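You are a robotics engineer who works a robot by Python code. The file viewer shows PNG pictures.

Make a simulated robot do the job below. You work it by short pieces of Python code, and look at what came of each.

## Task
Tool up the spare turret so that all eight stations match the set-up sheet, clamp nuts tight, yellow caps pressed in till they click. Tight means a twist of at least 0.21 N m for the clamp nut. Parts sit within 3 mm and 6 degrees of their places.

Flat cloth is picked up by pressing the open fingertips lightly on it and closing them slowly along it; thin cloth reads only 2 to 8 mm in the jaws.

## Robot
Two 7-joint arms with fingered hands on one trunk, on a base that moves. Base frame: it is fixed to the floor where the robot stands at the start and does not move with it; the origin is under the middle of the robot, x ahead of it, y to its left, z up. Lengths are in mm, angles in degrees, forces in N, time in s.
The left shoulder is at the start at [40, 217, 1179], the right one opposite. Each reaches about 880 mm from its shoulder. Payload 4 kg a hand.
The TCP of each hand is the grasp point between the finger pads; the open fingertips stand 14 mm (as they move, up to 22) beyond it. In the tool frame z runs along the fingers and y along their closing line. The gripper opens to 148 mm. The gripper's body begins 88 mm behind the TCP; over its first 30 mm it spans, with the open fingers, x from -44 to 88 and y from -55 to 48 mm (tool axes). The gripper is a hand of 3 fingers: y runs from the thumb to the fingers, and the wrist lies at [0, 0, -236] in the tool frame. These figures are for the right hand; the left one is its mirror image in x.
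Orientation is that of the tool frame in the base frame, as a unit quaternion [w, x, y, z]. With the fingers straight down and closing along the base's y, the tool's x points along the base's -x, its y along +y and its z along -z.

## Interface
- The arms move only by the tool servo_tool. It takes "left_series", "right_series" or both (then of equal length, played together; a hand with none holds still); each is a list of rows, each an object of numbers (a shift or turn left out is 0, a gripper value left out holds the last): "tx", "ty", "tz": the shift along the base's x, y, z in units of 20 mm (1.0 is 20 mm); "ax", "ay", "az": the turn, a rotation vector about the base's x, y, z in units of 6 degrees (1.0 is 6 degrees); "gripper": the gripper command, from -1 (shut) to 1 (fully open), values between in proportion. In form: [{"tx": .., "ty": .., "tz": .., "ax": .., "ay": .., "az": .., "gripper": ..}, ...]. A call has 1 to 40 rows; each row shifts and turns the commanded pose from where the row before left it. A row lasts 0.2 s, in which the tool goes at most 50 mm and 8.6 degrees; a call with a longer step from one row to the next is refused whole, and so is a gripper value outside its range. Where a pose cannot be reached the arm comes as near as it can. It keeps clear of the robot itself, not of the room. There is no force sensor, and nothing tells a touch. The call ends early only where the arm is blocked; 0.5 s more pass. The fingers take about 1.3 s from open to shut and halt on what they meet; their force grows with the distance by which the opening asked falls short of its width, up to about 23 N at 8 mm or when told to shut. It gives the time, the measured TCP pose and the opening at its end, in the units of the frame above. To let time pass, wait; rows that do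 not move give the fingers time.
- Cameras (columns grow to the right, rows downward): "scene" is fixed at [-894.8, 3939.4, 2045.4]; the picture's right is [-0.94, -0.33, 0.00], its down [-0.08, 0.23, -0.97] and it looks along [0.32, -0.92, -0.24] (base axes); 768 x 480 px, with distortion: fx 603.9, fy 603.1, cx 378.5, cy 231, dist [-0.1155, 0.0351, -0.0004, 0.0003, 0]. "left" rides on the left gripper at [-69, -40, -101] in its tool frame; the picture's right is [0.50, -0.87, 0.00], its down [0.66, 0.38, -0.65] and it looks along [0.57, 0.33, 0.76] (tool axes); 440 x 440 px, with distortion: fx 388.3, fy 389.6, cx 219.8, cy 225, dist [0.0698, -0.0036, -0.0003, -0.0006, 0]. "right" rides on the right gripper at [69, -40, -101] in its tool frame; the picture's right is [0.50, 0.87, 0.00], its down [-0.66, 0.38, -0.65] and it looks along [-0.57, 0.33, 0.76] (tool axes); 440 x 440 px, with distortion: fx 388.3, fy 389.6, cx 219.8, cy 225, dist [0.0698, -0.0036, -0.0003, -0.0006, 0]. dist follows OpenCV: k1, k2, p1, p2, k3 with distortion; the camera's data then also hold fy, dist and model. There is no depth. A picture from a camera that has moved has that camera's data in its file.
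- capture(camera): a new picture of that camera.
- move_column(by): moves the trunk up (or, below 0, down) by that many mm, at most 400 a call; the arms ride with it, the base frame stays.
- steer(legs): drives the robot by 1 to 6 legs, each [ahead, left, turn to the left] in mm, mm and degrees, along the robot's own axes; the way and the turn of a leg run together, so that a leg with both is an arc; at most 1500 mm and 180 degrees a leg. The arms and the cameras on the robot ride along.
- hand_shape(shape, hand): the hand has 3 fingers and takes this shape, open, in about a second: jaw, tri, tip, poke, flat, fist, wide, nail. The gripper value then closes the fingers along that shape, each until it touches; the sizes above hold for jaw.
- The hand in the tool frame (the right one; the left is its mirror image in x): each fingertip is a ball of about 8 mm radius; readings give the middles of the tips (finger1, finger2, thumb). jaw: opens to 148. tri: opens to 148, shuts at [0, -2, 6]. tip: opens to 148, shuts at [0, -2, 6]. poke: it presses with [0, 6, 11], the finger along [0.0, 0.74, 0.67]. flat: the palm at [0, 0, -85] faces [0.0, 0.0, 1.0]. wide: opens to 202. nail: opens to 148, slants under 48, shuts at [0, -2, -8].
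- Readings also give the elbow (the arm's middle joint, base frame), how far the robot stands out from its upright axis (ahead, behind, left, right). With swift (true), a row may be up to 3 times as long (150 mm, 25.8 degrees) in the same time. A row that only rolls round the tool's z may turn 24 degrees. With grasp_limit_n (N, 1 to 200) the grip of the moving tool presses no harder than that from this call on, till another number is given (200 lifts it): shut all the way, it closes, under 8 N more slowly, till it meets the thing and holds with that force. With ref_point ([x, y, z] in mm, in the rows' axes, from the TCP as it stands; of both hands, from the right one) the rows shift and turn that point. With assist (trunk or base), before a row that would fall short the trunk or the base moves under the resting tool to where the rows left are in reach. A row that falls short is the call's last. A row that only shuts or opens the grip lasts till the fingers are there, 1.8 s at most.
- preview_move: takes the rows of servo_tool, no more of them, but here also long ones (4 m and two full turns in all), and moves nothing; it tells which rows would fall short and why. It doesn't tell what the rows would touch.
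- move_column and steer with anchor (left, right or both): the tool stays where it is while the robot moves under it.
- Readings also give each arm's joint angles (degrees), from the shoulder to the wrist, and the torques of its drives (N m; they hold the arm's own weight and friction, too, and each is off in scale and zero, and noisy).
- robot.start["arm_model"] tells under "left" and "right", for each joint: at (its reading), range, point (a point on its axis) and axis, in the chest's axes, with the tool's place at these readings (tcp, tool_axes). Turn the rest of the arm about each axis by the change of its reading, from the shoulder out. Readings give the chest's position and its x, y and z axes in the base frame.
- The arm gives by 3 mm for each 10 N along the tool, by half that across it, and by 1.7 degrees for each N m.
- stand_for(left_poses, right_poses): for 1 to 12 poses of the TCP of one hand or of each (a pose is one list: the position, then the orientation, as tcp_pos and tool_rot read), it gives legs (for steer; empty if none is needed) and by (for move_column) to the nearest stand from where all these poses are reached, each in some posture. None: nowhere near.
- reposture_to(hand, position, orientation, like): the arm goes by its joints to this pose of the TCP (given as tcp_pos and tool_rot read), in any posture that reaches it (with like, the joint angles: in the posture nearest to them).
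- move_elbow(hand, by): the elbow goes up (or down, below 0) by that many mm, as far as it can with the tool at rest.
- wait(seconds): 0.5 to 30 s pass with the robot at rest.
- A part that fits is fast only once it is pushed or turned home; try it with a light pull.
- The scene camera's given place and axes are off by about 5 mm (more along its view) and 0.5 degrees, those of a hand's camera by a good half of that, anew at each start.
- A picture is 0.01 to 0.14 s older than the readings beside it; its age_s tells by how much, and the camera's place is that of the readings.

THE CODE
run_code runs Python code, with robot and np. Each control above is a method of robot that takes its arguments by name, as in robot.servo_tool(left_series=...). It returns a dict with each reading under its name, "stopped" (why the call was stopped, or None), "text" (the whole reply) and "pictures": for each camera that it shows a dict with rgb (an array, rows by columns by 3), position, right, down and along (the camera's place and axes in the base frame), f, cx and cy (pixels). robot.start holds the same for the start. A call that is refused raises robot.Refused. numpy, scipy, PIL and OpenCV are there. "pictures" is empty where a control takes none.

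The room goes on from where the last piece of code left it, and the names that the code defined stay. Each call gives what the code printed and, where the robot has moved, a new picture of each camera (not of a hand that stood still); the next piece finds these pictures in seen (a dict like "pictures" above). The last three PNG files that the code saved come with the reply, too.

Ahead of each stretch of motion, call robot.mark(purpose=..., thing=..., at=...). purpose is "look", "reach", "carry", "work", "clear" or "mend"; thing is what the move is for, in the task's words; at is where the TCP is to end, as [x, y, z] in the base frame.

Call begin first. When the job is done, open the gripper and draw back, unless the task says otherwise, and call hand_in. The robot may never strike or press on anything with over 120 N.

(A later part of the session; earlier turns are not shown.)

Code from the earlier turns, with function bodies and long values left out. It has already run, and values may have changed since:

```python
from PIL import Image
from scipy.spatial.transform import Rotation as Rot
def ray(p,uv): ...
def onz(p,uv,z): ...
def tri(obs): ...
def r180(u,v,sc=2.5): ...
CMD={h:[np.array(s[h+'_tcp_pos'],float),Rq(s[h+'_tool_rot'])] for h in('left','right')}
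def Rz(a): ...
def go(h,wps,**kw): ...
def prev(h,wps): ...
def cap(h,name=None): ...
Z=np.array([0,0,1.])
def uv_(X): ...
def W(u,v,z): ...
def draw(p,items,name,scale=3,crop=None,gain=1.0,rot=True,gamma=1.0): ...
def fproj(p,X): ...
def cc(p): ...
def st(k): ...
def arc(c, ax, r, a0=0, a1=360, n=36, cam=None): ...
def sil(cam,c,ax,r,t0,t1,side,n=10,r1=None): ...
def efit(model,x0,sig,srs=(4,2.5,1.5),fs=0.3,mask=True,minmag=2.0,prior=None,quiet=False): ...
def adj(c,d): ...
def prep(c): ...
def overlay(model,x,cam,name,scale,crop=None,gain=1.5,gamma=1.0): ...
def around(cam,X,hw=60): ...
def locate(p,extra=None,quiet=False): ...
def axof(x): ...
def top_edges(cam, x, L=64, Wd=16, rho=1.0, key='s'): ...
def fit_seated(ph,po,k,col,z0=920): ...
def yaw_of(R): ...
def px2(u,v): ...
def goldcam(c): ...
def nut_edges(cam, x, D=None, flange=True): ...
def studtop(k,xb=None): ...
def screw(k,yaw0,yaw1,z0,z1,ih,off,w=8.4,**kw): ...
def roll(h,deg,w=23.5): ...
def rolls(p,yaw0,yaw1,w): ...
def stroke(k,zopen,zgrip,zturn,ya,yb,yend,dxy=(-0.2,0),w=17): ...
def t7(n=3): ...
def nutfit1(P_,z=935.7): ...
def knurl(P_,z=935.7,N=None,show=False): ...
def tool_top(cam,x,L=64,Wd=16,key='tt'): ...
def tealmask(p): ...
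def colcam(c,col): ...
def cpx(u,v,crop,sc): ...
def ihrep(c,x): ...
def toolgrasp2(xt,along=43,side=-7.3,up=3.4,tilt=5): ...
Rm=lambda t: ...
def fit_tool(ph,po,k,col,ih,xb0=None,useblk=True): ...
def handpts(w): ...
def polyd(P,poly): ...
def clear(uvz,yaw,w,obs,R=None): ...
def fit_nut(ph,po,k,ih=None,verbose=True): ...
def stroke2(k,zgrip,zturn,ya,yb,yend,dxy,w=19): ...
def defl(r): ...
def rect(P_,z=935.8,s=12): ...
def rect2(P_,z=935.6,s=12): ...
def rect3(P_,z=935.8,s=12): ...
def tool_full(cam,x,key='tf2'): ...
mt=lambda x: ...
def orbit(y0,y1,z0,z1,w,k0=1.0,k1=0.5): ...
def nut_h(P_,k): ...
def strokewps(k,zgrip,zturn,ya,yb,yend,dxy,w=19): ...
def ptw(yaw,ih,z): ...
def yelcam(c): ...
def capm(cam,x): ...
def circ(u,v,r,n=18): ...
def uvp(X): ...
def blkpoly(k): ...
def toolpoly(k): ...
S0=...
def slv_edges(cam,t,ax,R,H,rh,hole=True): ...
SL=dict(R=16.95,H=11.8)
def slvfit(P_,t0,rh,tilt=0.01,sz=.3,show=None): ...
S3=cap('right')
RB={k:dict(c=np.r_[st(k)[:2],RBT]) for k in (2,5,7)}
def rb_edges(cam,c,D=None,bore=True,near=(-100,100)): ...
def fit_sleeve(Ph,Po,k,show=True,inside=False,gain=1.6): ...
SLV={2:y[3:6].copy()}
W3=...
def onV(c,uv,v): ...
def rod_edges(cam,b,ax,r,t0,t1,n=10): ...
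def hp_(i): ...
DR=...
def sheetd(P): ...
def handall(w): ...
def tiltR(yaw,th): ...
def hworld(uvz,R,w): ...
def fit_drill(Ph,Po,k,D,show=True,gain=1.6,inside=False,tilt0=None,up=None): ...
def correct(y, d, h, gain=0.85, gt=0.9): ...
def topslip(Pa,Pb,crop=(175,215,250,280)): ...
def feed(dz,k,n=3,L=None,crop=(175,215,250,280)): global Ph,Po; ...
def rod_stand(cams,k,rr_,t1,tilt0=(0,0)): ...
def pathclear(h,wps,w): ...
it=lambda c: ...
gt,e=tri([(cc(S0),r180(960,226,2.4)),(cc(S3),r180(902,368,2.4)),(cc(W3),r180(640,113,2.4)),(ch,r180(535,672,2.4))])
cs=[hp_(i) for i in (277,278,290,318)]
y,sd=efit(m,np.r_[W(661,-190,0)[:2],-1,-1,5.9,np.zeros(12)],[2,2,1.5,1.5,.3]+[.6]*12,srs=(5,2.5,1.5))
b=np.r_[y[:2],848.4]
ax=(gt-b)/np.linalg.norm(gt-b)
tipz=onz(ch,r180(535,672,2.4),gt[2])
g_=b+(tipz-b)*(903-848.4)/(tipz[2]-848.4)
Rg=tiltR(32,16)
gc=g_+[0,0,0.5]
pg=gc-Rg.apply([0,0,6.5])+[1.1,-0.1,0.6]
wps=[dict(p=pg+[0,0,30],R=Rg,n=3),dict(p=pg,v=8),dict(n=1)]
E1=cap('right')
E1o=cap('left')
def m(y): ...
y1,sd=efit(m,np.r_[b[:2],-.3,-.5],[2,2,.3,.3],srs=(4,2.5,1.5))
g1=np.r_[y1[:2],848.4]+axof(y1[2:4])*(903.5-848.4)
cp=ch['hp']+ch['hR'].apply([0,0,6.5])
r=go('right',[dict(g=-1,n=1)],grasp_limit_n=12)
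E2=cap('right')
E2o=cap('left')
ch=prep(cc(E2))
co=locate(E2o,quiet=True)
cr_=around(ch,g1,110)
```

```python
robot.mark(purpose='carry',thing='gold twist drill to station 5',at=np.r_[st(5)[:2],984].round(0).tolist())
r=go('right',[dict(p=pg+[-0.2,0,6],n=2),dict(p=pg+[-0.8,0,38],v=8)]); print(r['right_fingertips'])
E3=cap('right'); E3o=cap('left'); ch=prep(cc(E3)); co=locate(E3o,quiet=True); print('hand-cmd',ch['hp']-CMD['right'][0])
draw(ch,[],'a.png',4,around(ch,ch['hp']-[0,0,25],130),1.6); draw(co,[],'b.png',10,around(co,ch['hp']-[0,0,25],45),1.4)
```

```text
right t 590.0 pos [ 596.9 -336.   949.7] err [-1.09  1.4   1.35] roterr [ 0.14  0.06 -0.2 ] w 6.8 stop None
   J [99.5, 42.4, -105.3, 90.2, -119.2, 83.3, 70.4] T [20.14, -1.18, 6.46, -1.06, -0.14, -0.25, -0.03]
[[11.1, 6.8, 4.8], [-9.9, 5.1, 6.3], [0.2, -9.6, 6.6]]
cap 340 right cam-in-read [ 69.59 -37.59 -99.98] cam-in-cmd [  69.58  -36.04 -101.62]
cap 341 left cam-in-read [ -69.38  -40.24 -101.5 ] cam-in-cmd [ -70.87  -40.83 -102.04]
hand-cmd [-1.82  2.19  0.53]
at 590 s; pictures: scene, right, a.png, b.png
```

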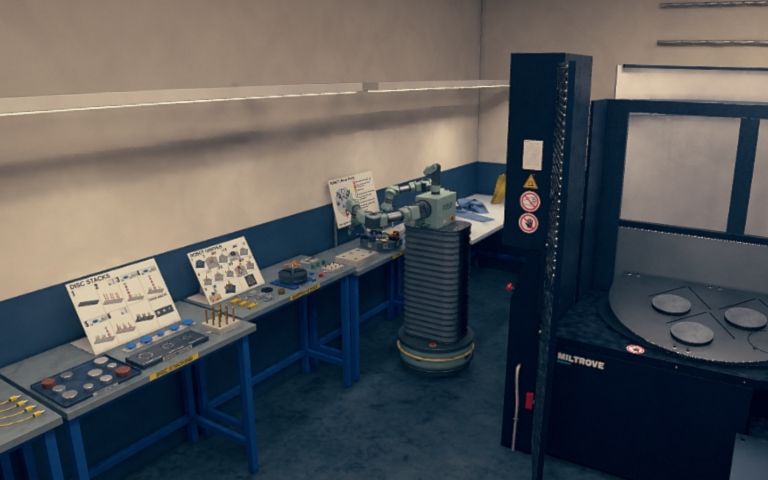

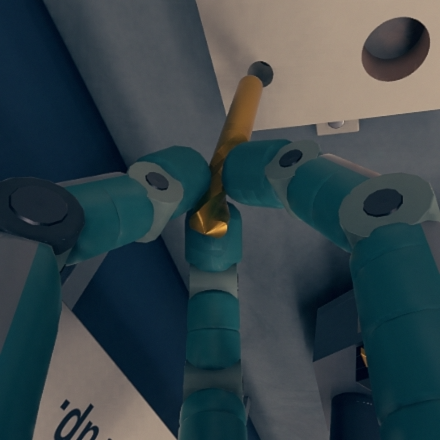

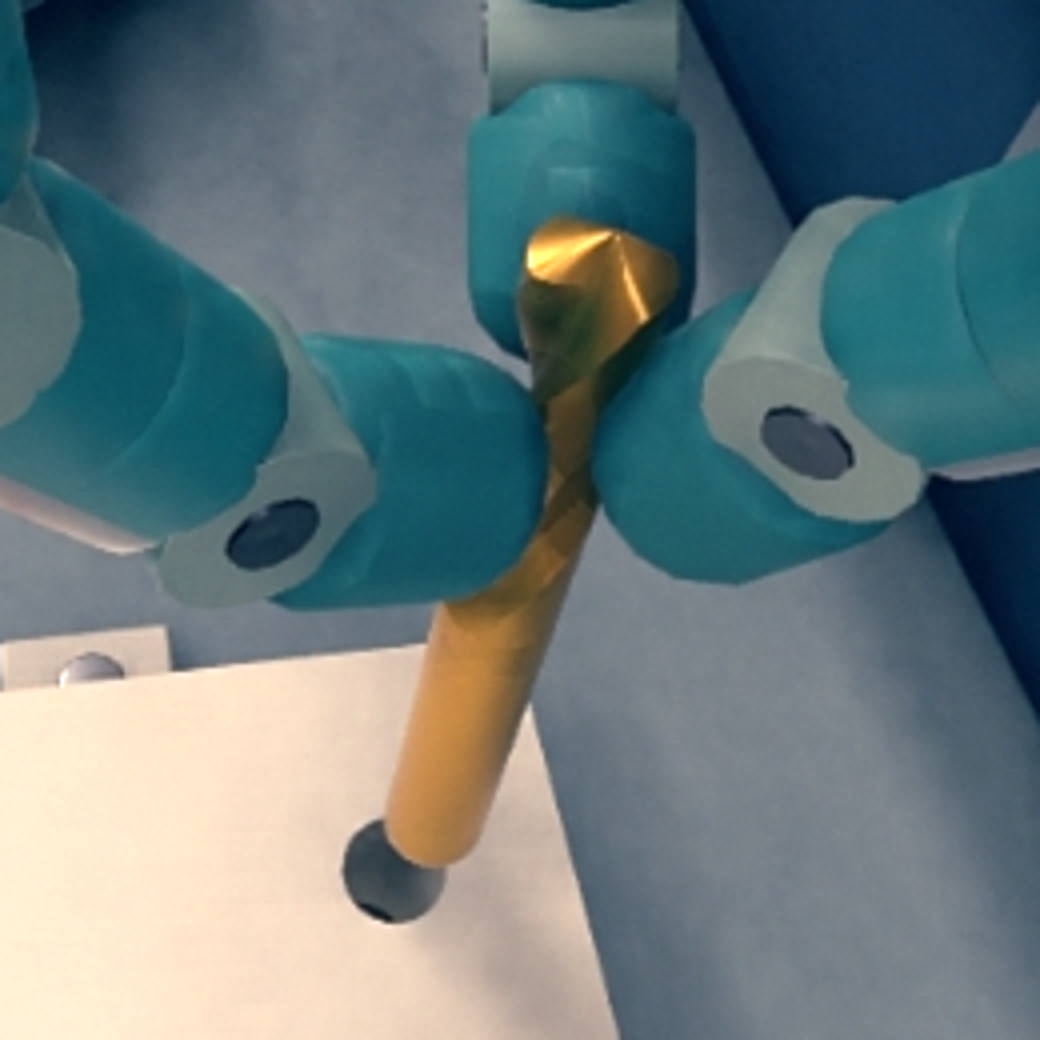

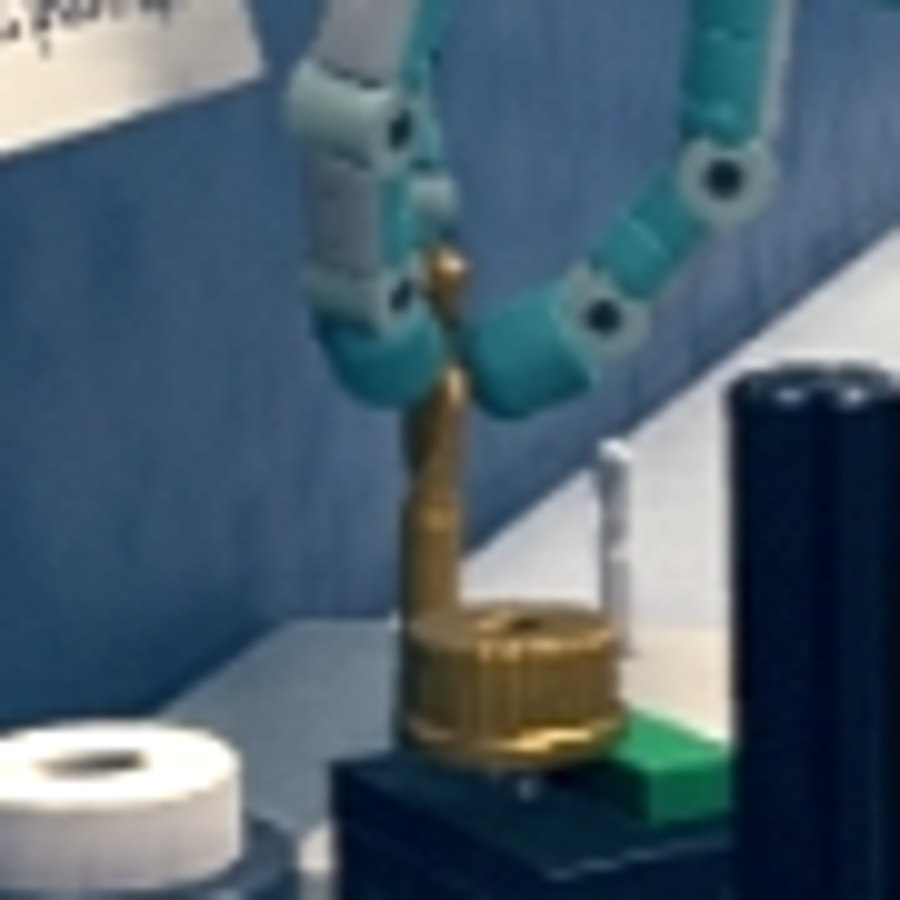

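```python
cr_=around(ch,ch['hp']-[0,0,25],130); tippx=cpx(612,232,cr_,4)
o_,v_=ray(ch,tippx)
def axis_from(b,L):
    # the tip lies on its ray, L from the lower end
    w_=o_-b; B_=w_@v_; s=-B_-np.sqrt(B_*B_-(w_@w_-L*L)); t=o_+s*v_; return (t-b)/L,t
def m(y):
    b=y[:3]; ax,t=axis_from(b,y[3])
    return rod_edges(ch,b,ax,5.85,2,38,16)+[(ch,arc(b+.5*ax,ax,5.75,-75,75,14,cam=ch))]+rod_edges(co,b,ax,5.85,29,42,6)
b0=onz(ch,cpx(432,825,cr_,4),862.5)
y,sd=efit(m,np.r_[b0,99],[3,3,.8,.8],srs=(6,3,1.5)); ax,t=axis_from(y[:3],y[3]); print(y,sd,uv_(y[:3]),'tilt',np.degrees(ax[:2]),'tip',uv_(t))
IHB=ch['hR'].inv().apply(y[:3]-ch['hp']); IHA=ch['hR'].inv().apply(ax); print(IHB,IHA,'axis at pads',IHB+IHA*(IHB[2]-6.5)/-IHA[2])
overlay(m,y,ch,'a.png',4,cr_,1.6)
def upright(R): 
    a=R.apply(IHA); v=np.cross(a,Z); return Rot.from_rotvec(v/np.linalg.norm(v)*np.arcsin(np.linalg.norm(v)))*R
for dy in (0,-25,-45):
    R2=Rz(dy)*upright(CMD['right'][1]); ph=SLV[5]+[1.0,0.3,13]-R2.apply(IHB)
    wps=[dict(p=W(640,-190,962),v=14),dict(p=W(618,-150,1005),v=28),dict(p=W(612,-50,1042),R=R2,v=35),dict(p=ph+[-4,-14,8],v=30),dict(p=ph,v=8)]
    print(dy,uv_(ph),pathclear('right',wps+[dict(p=ph-[0,0,54])],30)); rr=prev('right',wps+[dict(p=ph-[0,0,54])])
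```

```text
fit n/med [(16, -0.01, 0.05), (16, 0.32, 0.34), (14, -0.01, 0.26), (5, -0.24, 0.25), (6, 0.04, 0.04)]
[ 601.24 -337.37  861.93   98.83] [0.2  0.17 0.51 0.72] [ 662.73 -190.01  861.93] tilt [-3.66  1.9 ] tip [ 655.82 -188.26  960.51]
[13.82 12.43 85.12] [-0.16 -0.13 -0.98] axis at pads [1.1  1.77 6.5 ]
0 [ 623.84   75.02 1036.64] [np.float64(15.0), np.float64(21.8), np.float64(42.2), np.float64(45.7), np.float64(43.3), np.float64(32.5)]
18 every row is in reach
right fingertips at the last pose, as now bent (base frame): [[612.0, -71.0, 976.0], [630.0, -60.0, 978.0], [630.0, -79.0, 979.0]]
-25 [ 623.53   74.8  1036.64] [np.float64(15.0), np.float64(21.8), np.float64(42.2), np.float64(47.5), np.float64(45.0), np.float64(34.8)]
18 every row is in reach
right fingertips at the last pose, as now bent (base frame): [[613.0, -66.0, 976.0], [633.0, -64.0, 978.0], [625.0, -81.0, 979.0]]
-45 [ 623.23   74.73 1036.64] [np.float64(15.0), np.float64(21.8), np.float64(42.2), np.float64(37.8), np.float64(35.3), np.float64(23.2)]
20 every row is in reach
right fingertips at the last pose, as now bent (base frame): [[614.0, -63.0, 976.0], [635.0, -68.0, 979.0], [621.0, -81.0, 979.0]]
at 590 s; pictures: scene, a.png
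```

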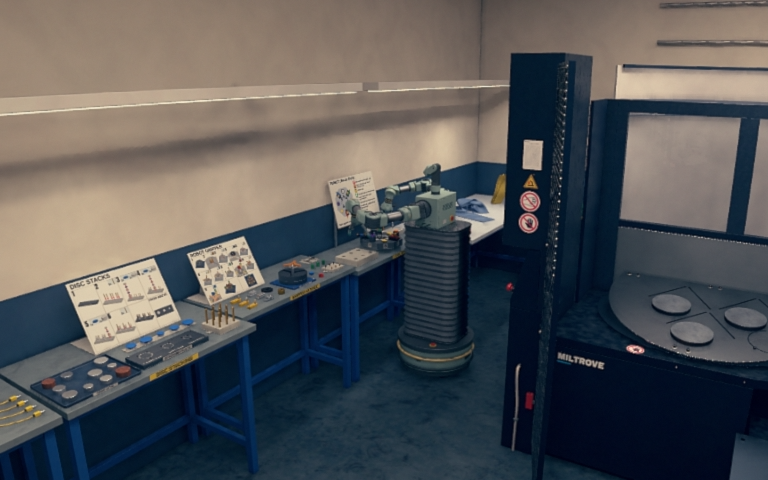

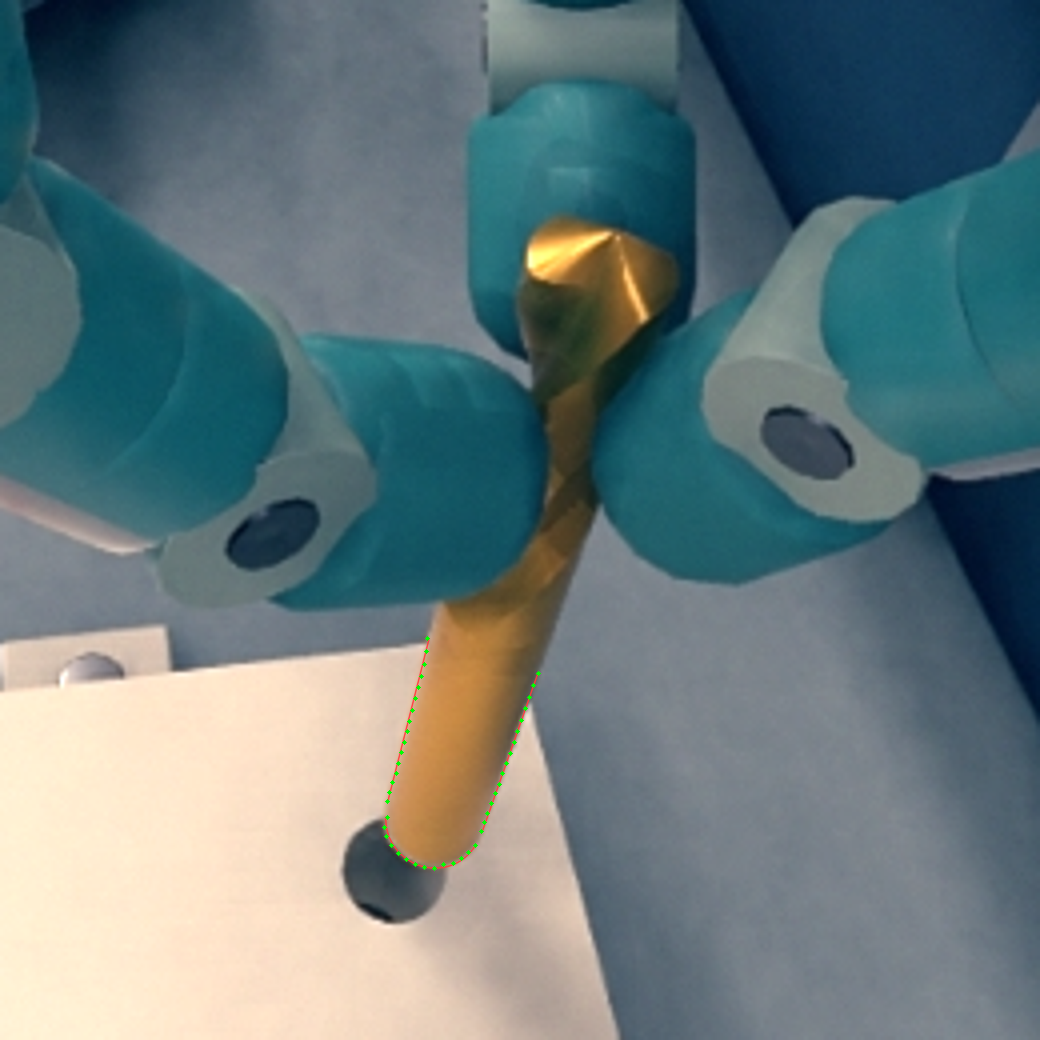

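```python
R2=Rz(-35)*upright(CMD['right'][1]); ph=SLV[5]+[1.0,0.3,13]-R2.apply(IHB)
wps=[dict(p=W(640,-190,962),v=14),dict(p=W(618,-150,1005),v=28),dict(p=W(612,-50,1042),R=R2,v=35),dict(p=ph+[-4,-14,8],v=30),dict(p=ph,v=8)]
r=go('right',wps); print(r['right_fingertips'])
Ph=cap('right'); Po=cap('left'); ch=locate(Ph); co=locate(Po,quiet=True)
b0=ch['hp']+ch['hR'].apply(IHB); a0=ch['hR'].apply(IHA)
it=lambda c:[('l',fproj(c,Pw),(255,60,60)) for _,Pw in rod_edges(c,b0,a0,5.85,0,95)]+[('p',fproj(c,b0+a0*98.8),(0,255,0))]
crA=around(ch,SLV[5]+[0,0,50],125); crB=around(co,SLV[5]+[0,0,50],62)
draw(ch,it(ch),'a.png',4,crA,1.4); draw(co,it(co),'b.png',8,crB,1.5)
```

```text
right t 594.3 pos [ 622.5  -71.  1038.2] err [-1.36 -0.34  1.56] roterr [-0.14 -0.14  0.04] w 6.7 stop None
   J [106.2, 5.6, -98.9, 75.3, -119.1, 107.7, 114.0] T [21.34, 0.75, 5.55, -2.37, -0.12, -0.14, -0.08]
[[11.1, 6.8, 4.8], [-9.9, 5.1, 6.3], [0.2, -9.6, 6.6]]
cap 342 right cam-in-read [  69.81  -38.38 -101.62] cam-in-cmd [  71.14  -38.85 -103.19]
cap 343 left cam-in-read [ -69.38  -40.24 -101.5 ] cam-in-cmd [ -71.1   -41.05 -102.12]
locate right [-0.33, 0.19, -0.13, 0.03, 0.04, -0.01] sd [0.38, 0.45, 0.54] n 5 hand-cmd [-2.09  0.72  1.56]
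at 594 s; pictures: scene, right, a.png, b.png
```

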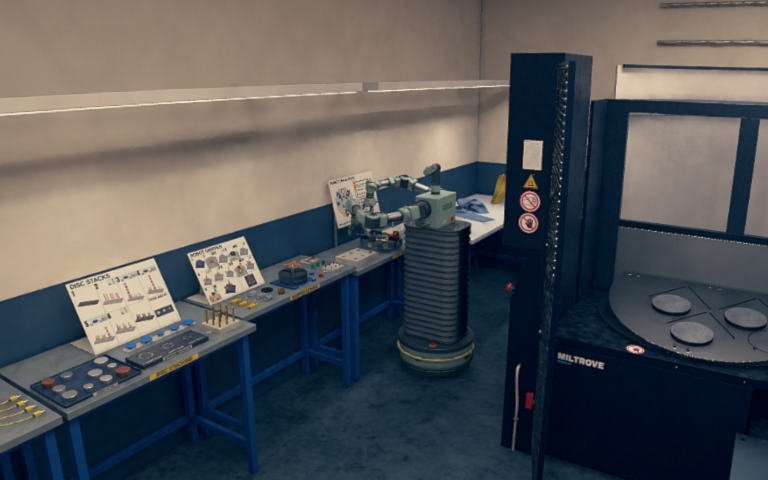

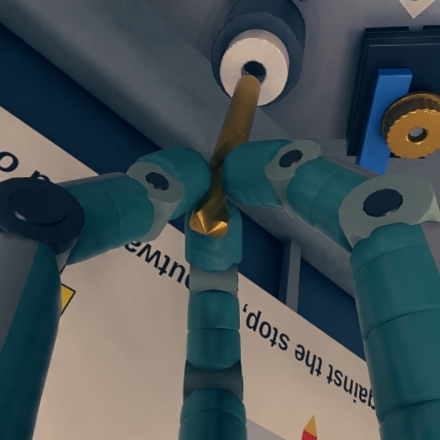

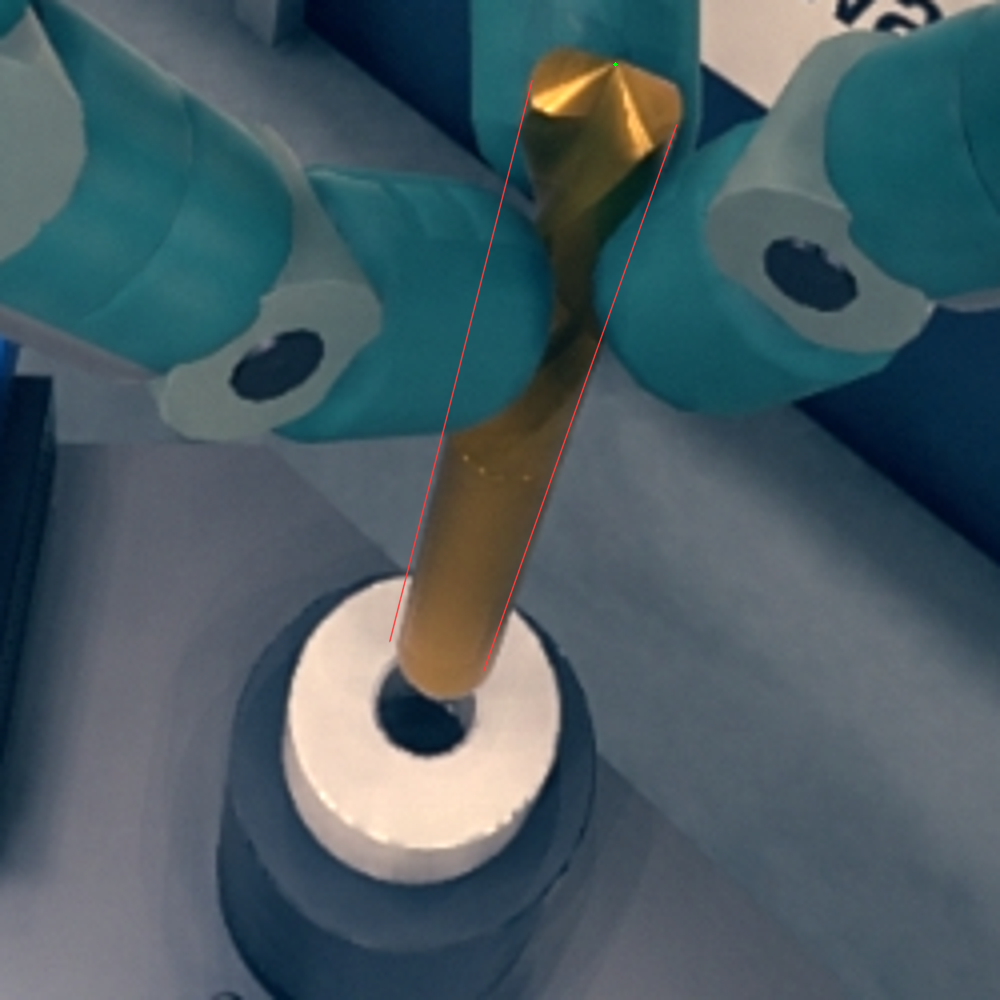

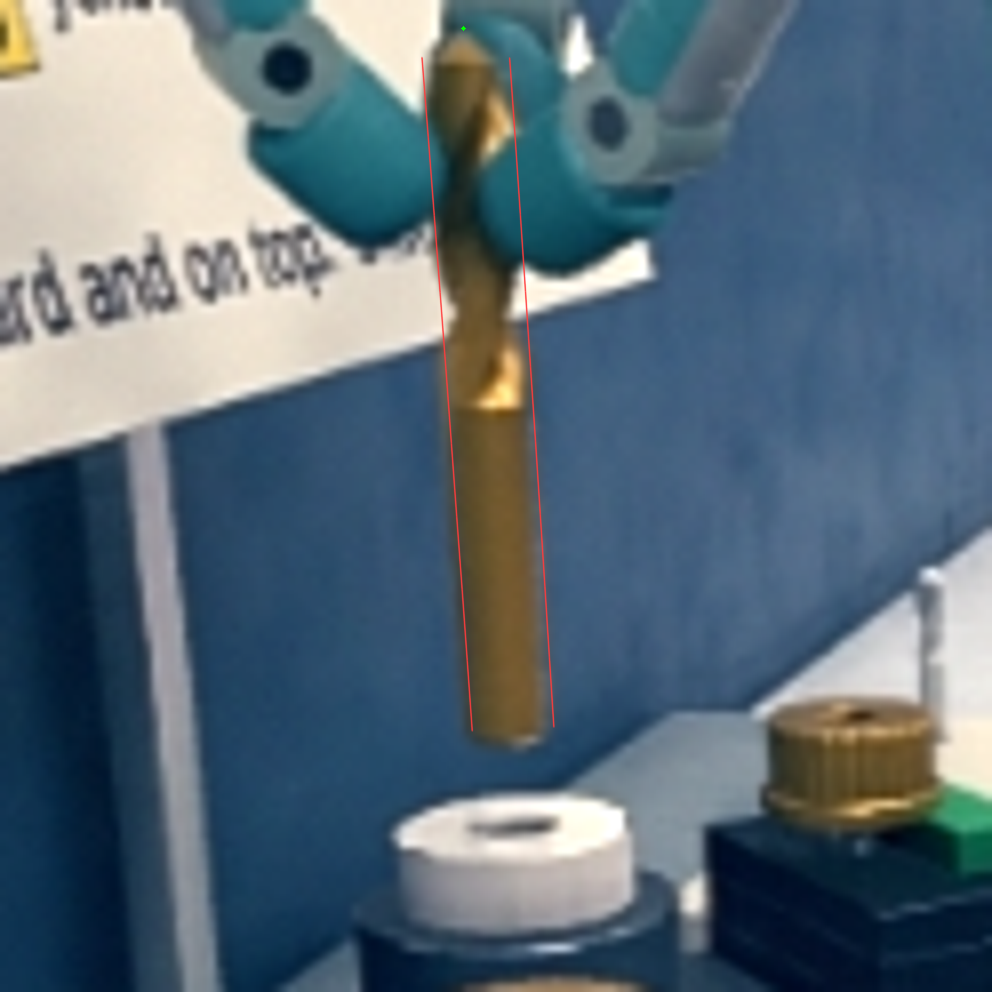

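```python
def fit_drill2(Ph,Po,k,D,show=True,gain=1.4,ends=True,tip=None,inside=False):
    ch0=locate(Ph,quiet=True); co0=locate(Po,quiet=True); rr_=D['r']; shank=D.get('shank',36); t=SLV[k]; cb=RB[k]['c']
    def m(y):
        ch=adj(ch0,np.r_[y[:3],0,0,0]); co=adj(co0,np.r_[y[3:6],0,0,0])
        b=ch['hp']+ch['hR'].apply(y[6:9]); ax=axof(y[9:11])
        out=[(ch,arc(t-Z*.3,Z,SL['R'],60,145,12,cam=ch)),(ch,arc(t-Z*.3,Z,SL['R'],215,300,12,cam=ch)),(ch,arc(t-Z*.5,Z,SL['R'],-50,50,14,cam=ch)),(ch,arc(t-Z*(SL['H']-.2),Z,SL['R'],-50,50,14,cam=ch)),
             (ch,arc(cb-Z*.5,Z,24,-70,70,14,cam=ch))]+[(ch,sil(ch,cb,Z,24,-30,-4,s,8)) for s in (1,-1)]
        out+=[(co,sil(co,t,Z,SL['R'],-10,-2,s,8)) for s in (1,-1)]+[(co,arc(t-Z*SL['H'],Z,SL['R'],-50,50,8,cam=co))]+[(co,sil(co,cb,Z,24,-14,-3,s,8)) for s in (1,-1)]
        lo=max(2,t[2]+6-b[2]) if inside else 3
        if lo<shank-5: out+=rod_edges(ch,b,ax,rr_,lo,shank,16)+rod_edges(co,b,ax,rr_,lo,shank,16)
        if ends: out+=[(ch,arc(b+ax*.6,ax,rr_-.1,-70,70,12,cam=ch)),(co,arc(b,ax,rr_-.8,-55,55,8,cam=co))]
        return out
    a0=ch0['hR'].apply(IHA); y0=np.r_[np.zeros(6),IHB,np.degrees(a0[:2]/a0[2])]
    y,sd=efit(m,y0,[.7,.7,.4,.5,.5,.4,2,2,2 if ends else .2,.7,.7],srs=(5,3,1.5),quiet=not show)
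    ch=adj(ch0,np.r_[y[:3],0,0,0]); co=adj(co0,np.r_[y[3:6],0,0,0]); b=ch['hp']+ch['hR'].apply(y[6:9]); ax=axof(y[9:11])
    print('camadj',y[:6],'tilt',y[9:11],'sd',sd[6:].round(2)); print('bottom-sleeve',b-t,'bottom in hand',y[6:9],'hand-cmd',ch['hp']-Ph['cmd'][0])
    ia=ch['hR'].inv().apply(ax); print('axis at pads',y[6:9]+ia*(y[8]-6.5)/-ia[2])
    if show:
        for c,nm,sc,cr in ((ch,'a.png',4,around(ch,t+[0,0,50],125)),(co,'b.png',8,around(co,t+[0,0,45],62))):
            it=[]
            for (c_,Pw),(ok,E,nr) in zip(m(y),efit.data):
                if c_['rgb'] is c['rgb']:
                    it.append(('l',fproj(c_,Pw),(255,60,60)))
                    if len(E): it.append(('p',E,(0,255,0)))
            it.append(('p',fproj(c,b+ax*D['L']),(0,255,255))); draw(c,it,nm,sc,cr,gain)
    return np.r_[t,b,y[9:11]],b-t,y[6:9].copy(),ia
DR['gold'].update(L=99,shank=42)
y,d,ih,ia=fit_drill2(Ph,Po,5,DR['gold'])
```

```text
fit n/med [(12, 0.11, 0.17), (12, 0.27, 0.27), (14, 0.09, 0.17), (14, 0.06, 0.07), (11, -0.34, 0.4), (7, 0.2, 0.53), (8, 0.21, 0.21), (8, -0.07, 0.07), (8, 0.1, 0.1), (8, 0.03, 0.07), (8, -0.57, 0.57), (8, 0.42, 0.42), (16, 0.09, 0.1), (16, -0.02, 0.06), (16, -0.35, 0.35), (16, 0.11, 0.11), (11, 0.01, 0.12), (8, 0.13, 0.31)]
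camadj [ 0.16 -0.39 -0.33  0.03  0.2   0.06] tilt [-0.12  0.61] sd [0.13 0.12 0.38 0.36 0.17]
bottom-sleeve [ 0.11 -0.17 13.07] bottom in hand [13.1  12.   86.48] hand-cmd [-1.93  0.33  1.23]
axis at pads [0.23 1.89 6.5 ]
at 594 s; pictures: a.png, b.png
```

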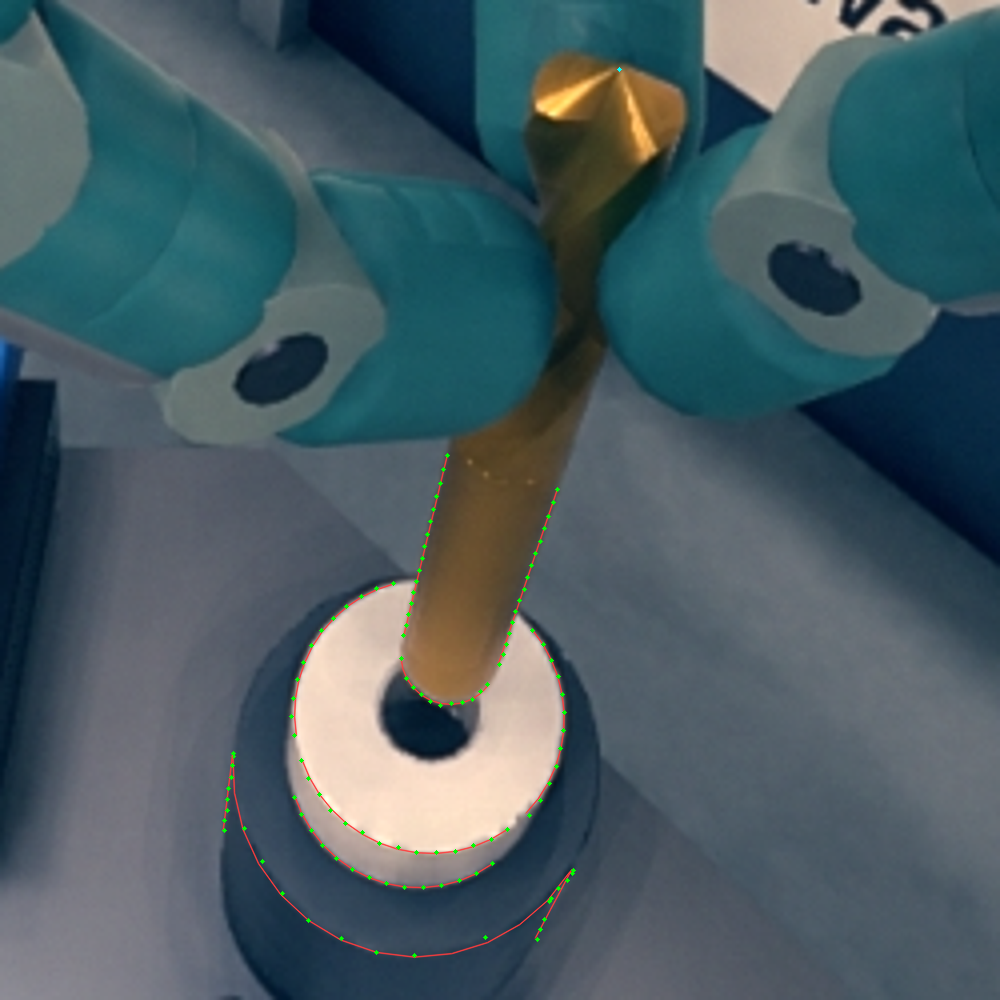

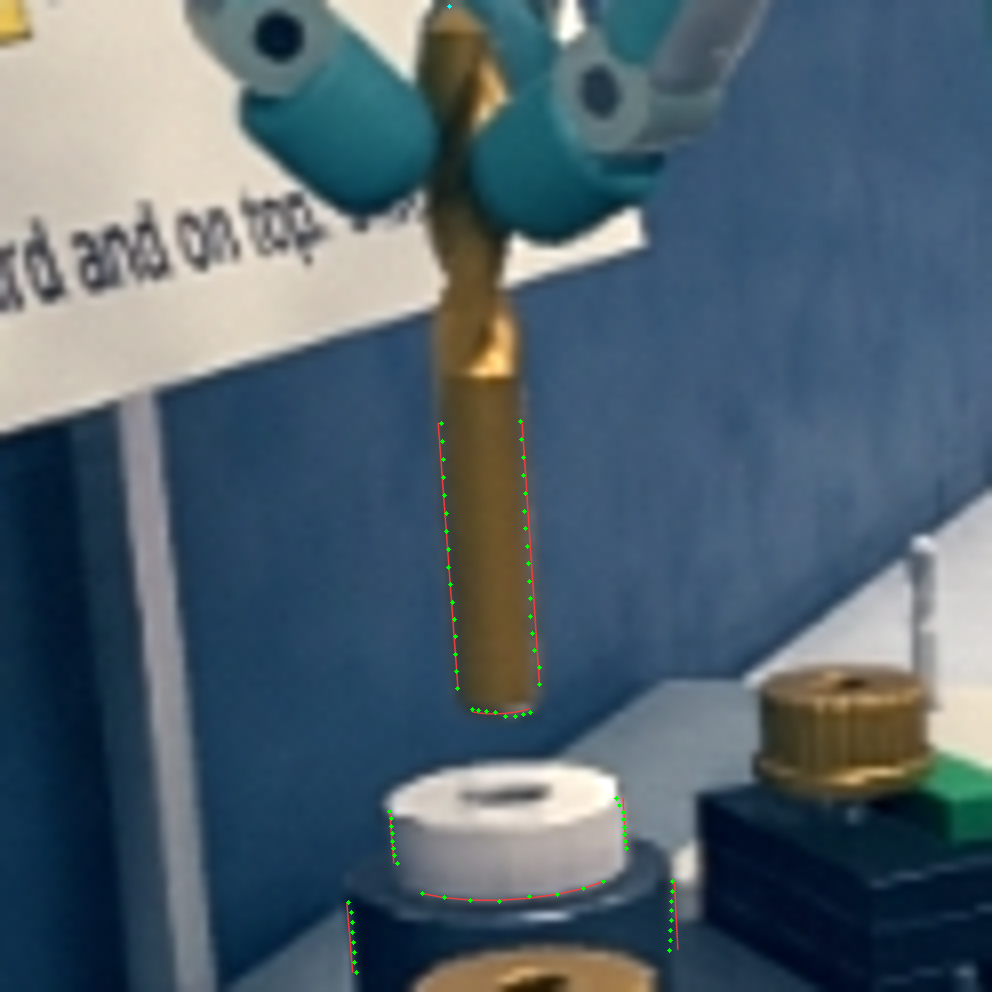

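```python
IHB=ih.copy(); IHA=ia.copy()
r=go('right',[dict(correct(y,d,3.2),n=4)])
Ph=cap('right'); Po=cap('left'); y,d,ih,ia=fit_drill2(Ph,Po,5,DR['gold'],ends=False)
```

```text
right t 595.7 pos [ 622.9  -71.3 1027.9] err [-1.01 -0.07  1.13] roterr [-0.19  0.05 -0.4 ] w 6.7 stop None
   J [105.0, 6.0, -98.9, 75.7, -119.5, 106.9, 115.1] T [20.99, 1.1, 5.7, -1.83, -0.12, -0.21, -0.05]
cap 344 right cam-in-read [ 70.54 -38.97 -99.34] cam-in-cmd [  71.44  -38.37 -100.87]
cap 345 left cam-in-read [ -70.03  -40.61 -102.57] cam-in-cmd [ -70.12  -42.03 -101.77]
  fit n/med [(11, 0.01, 0.07), (11, 0.09, 0.11), (14, 0.08, 0.14), (14, 0.02, 0.07), (10, -0.28, 0.37), (8, -0.05, 0.15), (8, 0.17, 0.17), (8, -0.11, 0.13), (8, 0.12, 0.12), (8, 0.02, 0.05), (8, -0.63, 0.63), (8, 0.43, 0.43), (16, 0.06, 0.08), (16, -0.06, 0.12), (15, -0.33, 0.33), (16, 0.09, 0.13)]
camadj [-0.18 -0.69 -0.01  0.15  0.21  0.04] tilt [0.09 0.29] sd [0.24 0.11 0.2  0.45 0.2 ]
bottom-sleeve [-0.44 -0.91  1.74] bottom in hand [13.24 11.83 86.48] hand-cmd [-1.93 -0.38 -0.23]
axis at pads [0.51 1.92 6.5 ]
at 596 s; pictures: scene, right, a.png, b.png
```

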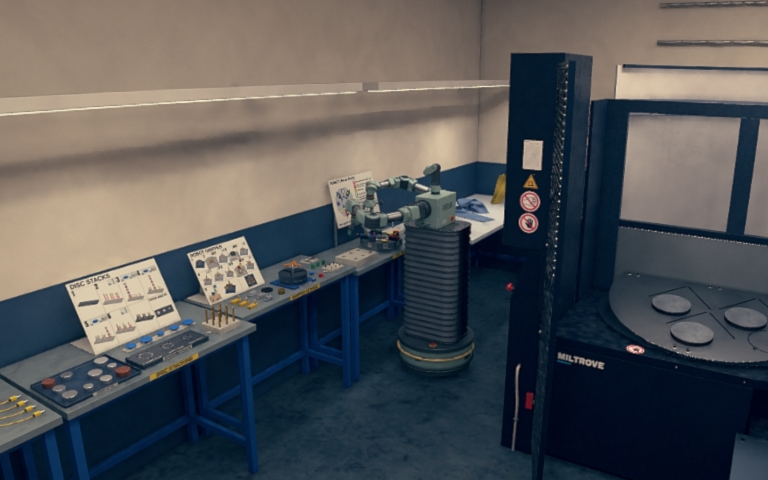

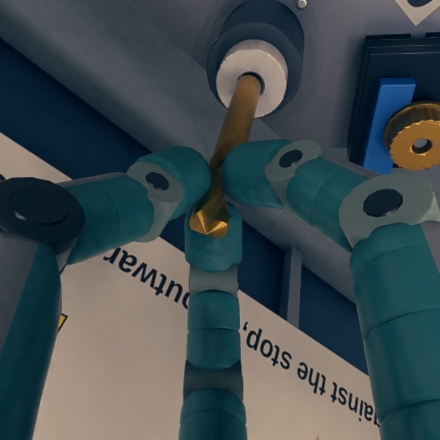

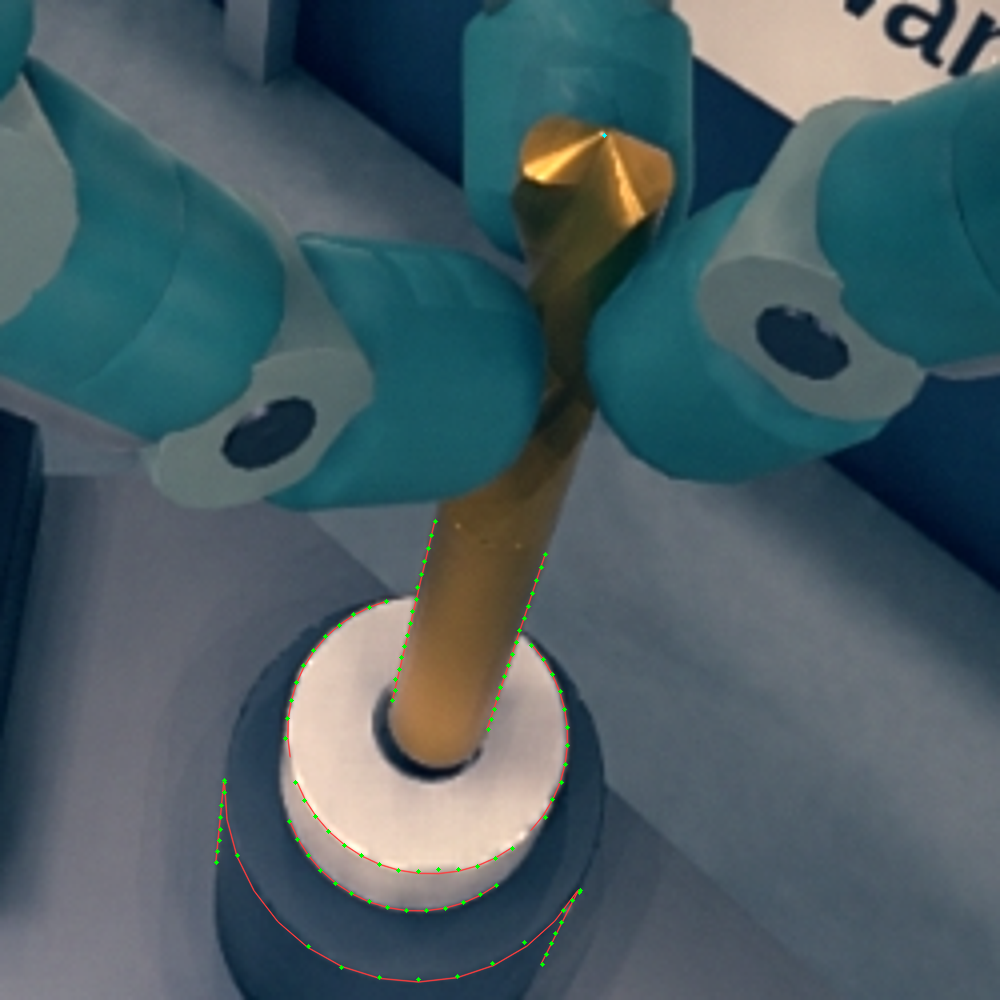

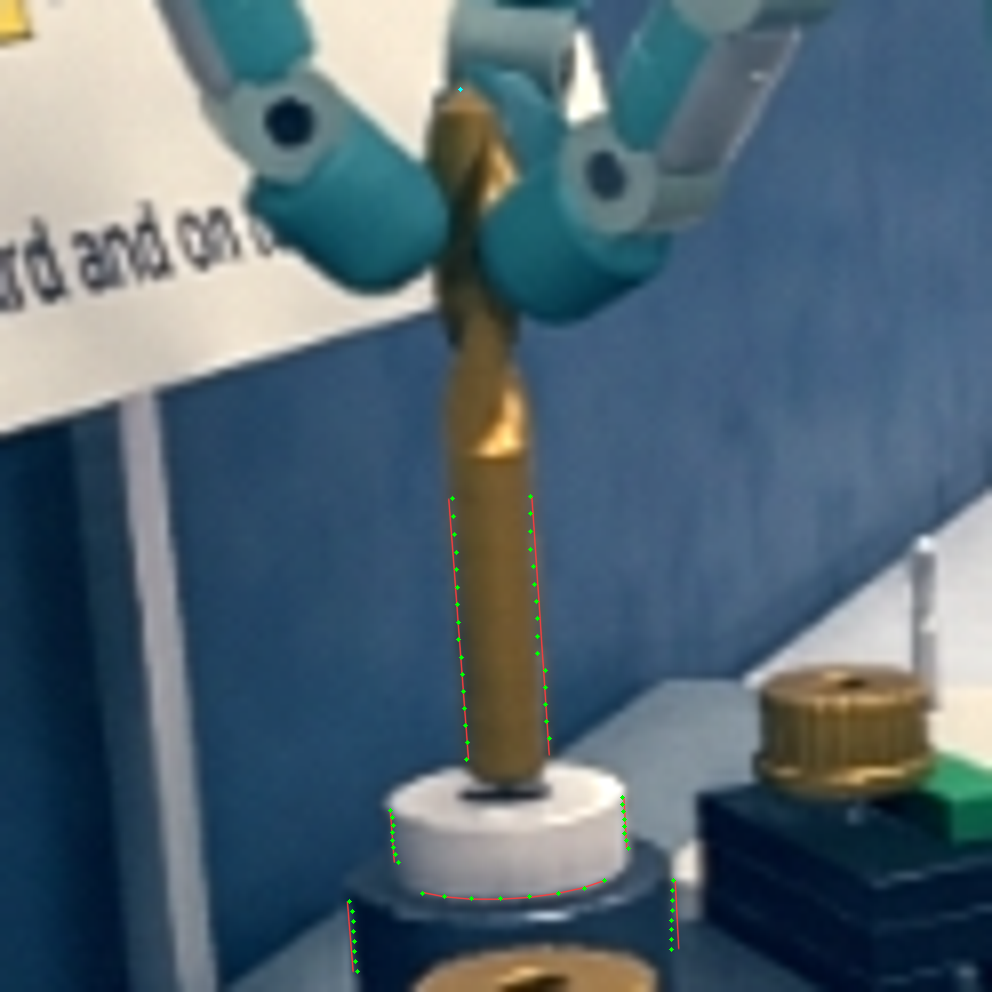

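```python
IHB=ih.copy(); IHA=ia.copy()
p3=CMD['right'][0]+[0.45,0.85,0]
r=go('right',[dict(p=p3+[0,0,-0.2],n=2),dict(p=p3+[0,0,-9],n=5)]); print(r['right_fingertips'])
Pa=Ph; Ph=cap('right'); Po=cap('left'); y,d,ih,ia=fit_drill2(Ph,Po,5,DR['gold'],ends=False,inside=True); print('slip',topslip(Pa,Ph,(185,195,240,245)))
```

```text
right t 597.6 pos [ 621.8  -70.  1018.5] err [-2.56  0.38  0.73] roterr [-0.19  0.05 -0.4 ] w 6.8 stop None
   J [104.1, 5.8, -99.1, 75.9, -119.9, 106.3, 115.8] T [21.0, 0.6, 5.83, -1.67, -0.15, -0.2, 0.0]
[[11.1, 6.8, 4.8], [-10.2, 4.9, 5.4], [0.2, -9.6, 6.6]]
cap 346 right cam-in-read [ 69.62 -38.18 -99.8 ] cam-in-cmd [  72.12  -37.19 -101.23]
cap 347 left cam-in-read [ -70.03  -40.61 -102.57] cam-in-cmd [ -70.12  -42.03 -101.77]
  fit n/med [(11, -0.06, 0.14), (11, 0.11, 0.11), (14, 0.03, 0.21), (14, -0.03, 0.06), (12, -0.18, 0.22), (8, 0.01, 0.29), (8, 0.32, 0.32), (8, -0.1, 0.12), (8, 0.12, 0.12), (8, 0.02, 0.06), (8, -0.62, 0.62), (8, 0.44, 0.44), (15, 0.05, 0.1), (16, -0.04, 0.06), (16, -0.15, 0.18), (16, 0.07, 0.13)]
camadj [-0.09 -0.68  0.13  0.18  0.2   0.05] tilt [0.2  0.66] sd [0.28 0.15 0.2  0.47 0.26]
bottom-sleeve [-0.2   0.11 -6.78] bottom in hand [13.39 11.3  86.48] hand-cmd [-2.1   0.36  0.2 ]
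axis at pads [0.41 1.88 6.5 ]
slip (-0.1, 0.16, 0.96)
at 598 s; pictures: scene, right, a.png, b.png
```

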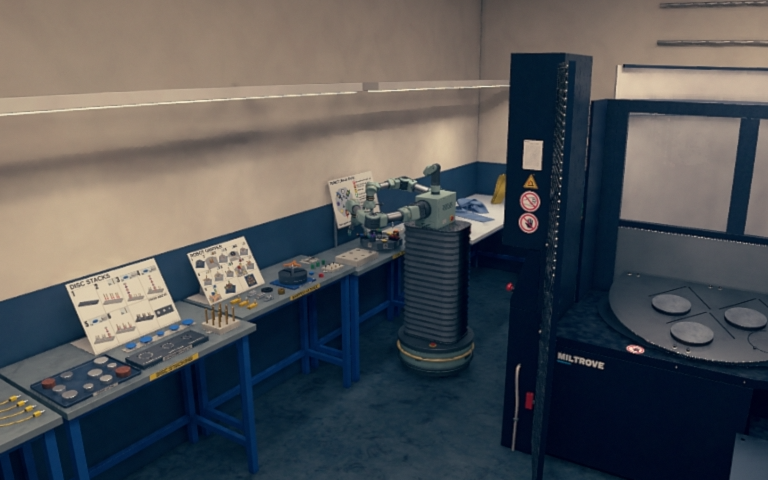

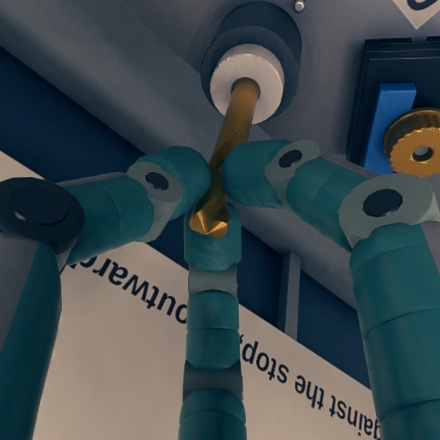

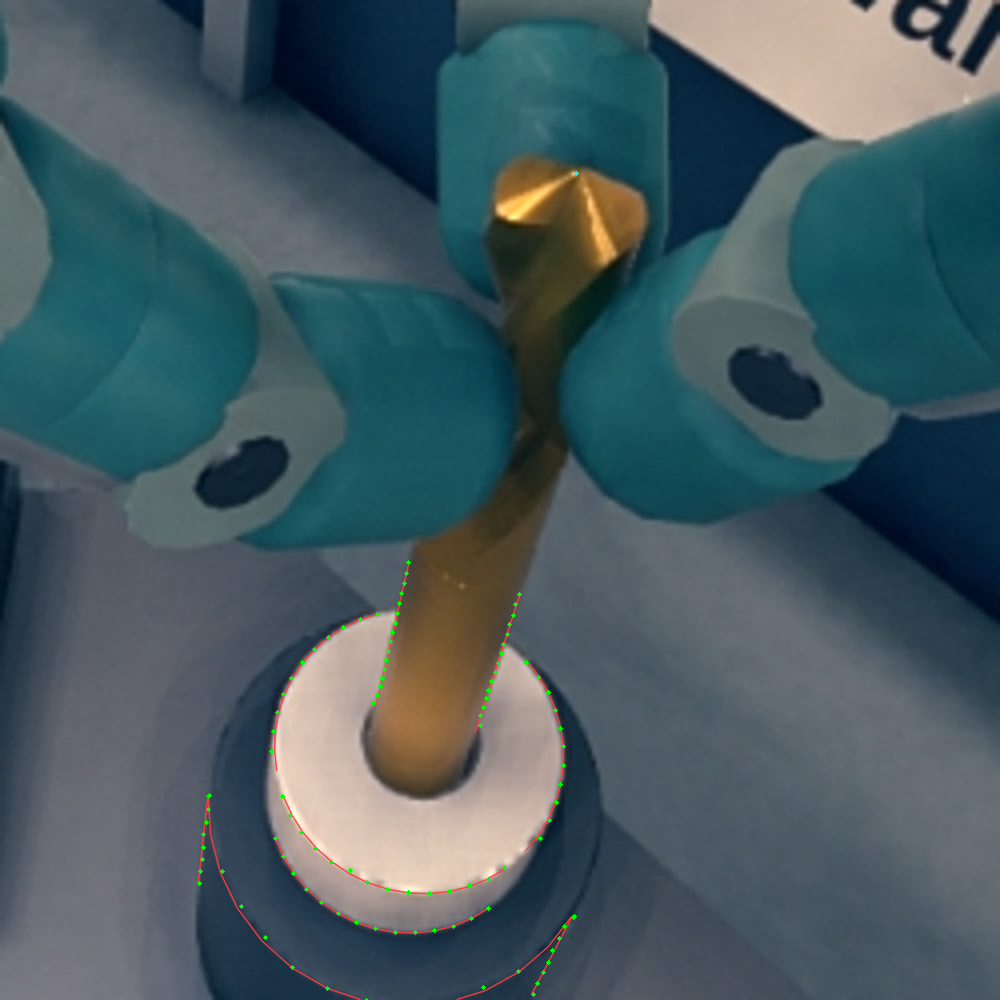

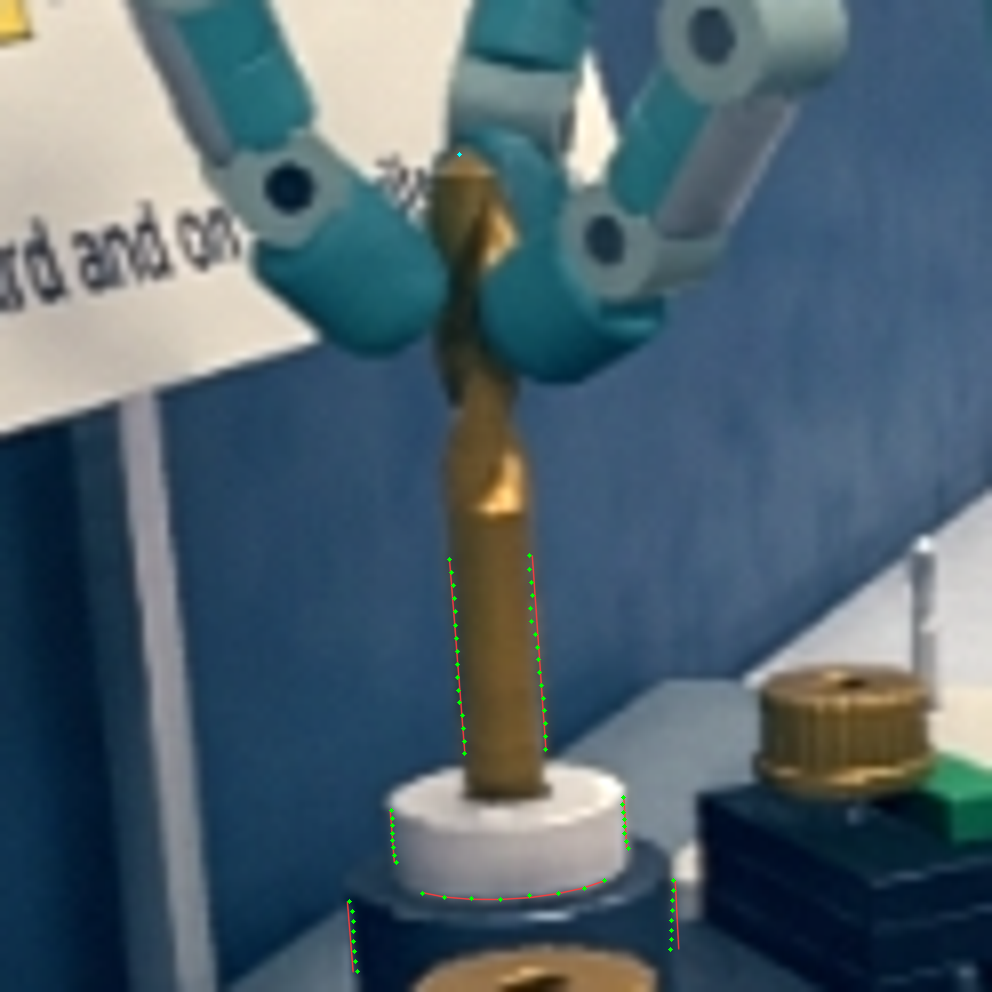

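```python
p4=CMD['right'][0]+[0.2,-0.6,-35.0]
r=go('right',[dict(p=p4+[0,0,6],v=6),dict(p=p4,n=3)]); print(r['right_fingertips'])
Pa=Ph; Ph=cap('right'); Po=cap('left'); ch=locate(Ph); co=locate(Po,quiet=True); print('slip',topslip(Pa,Ph,(185,195,240,245)),'depth',SLV[5][2]-(ch['hp']+ch['hR'].apply(IHB))[2])
draw(co,[('p',fproj(co,SLV[5]+[0,0,99-40.3]),(0,255,255))],'b.png',8,around(co,SLV[5]+[0,0,35],62),1.4)
Image.fromarray(np.hstack([draw(P_,[],None,3,(130,20,330,300),1.6) for P_ in (Pa,Ph)])).save('a.png')
```

```text
right t 599.4 pos [623.2 -70.8 984.2] err [-1.36  0.18  1.43] roterr [-0.19  0.05 -0.4 ] w 6.8 stop None
   J [100.6, 6.2, -99.8, 77.2, -121.9, 103.6, 118.6] T [20.73, 0.43, 5.49, -1.32, -0.12, -0.21, -0.01]
[[11.1, 6.8, 4.8], [-10.2, 4.9, 5.4], [0.2, -9.6, 6.6]]
cap 348 right cam-in-read [  70.98  -39.89 -100.  ] cam-in-cmd [  72.19  -39.1  -101.92]
cap 349 left cam-in-read [ -69.99  -40.59 -102.65] cam-in-cmd [ -70.12  -41.92 -101.85]
locate right [-0.13, 0.03, -0.35, 0.02, 0.01, -0.06] sd [0.23, 0.58, 0.34] n 13 hand-cmd [-2.29  0.16  0.5 ]
slip (-0.35, 0.1, 0.92) depth 41.53221226185076
at 599 s; pictures: scene, right, b.png, a.png
```

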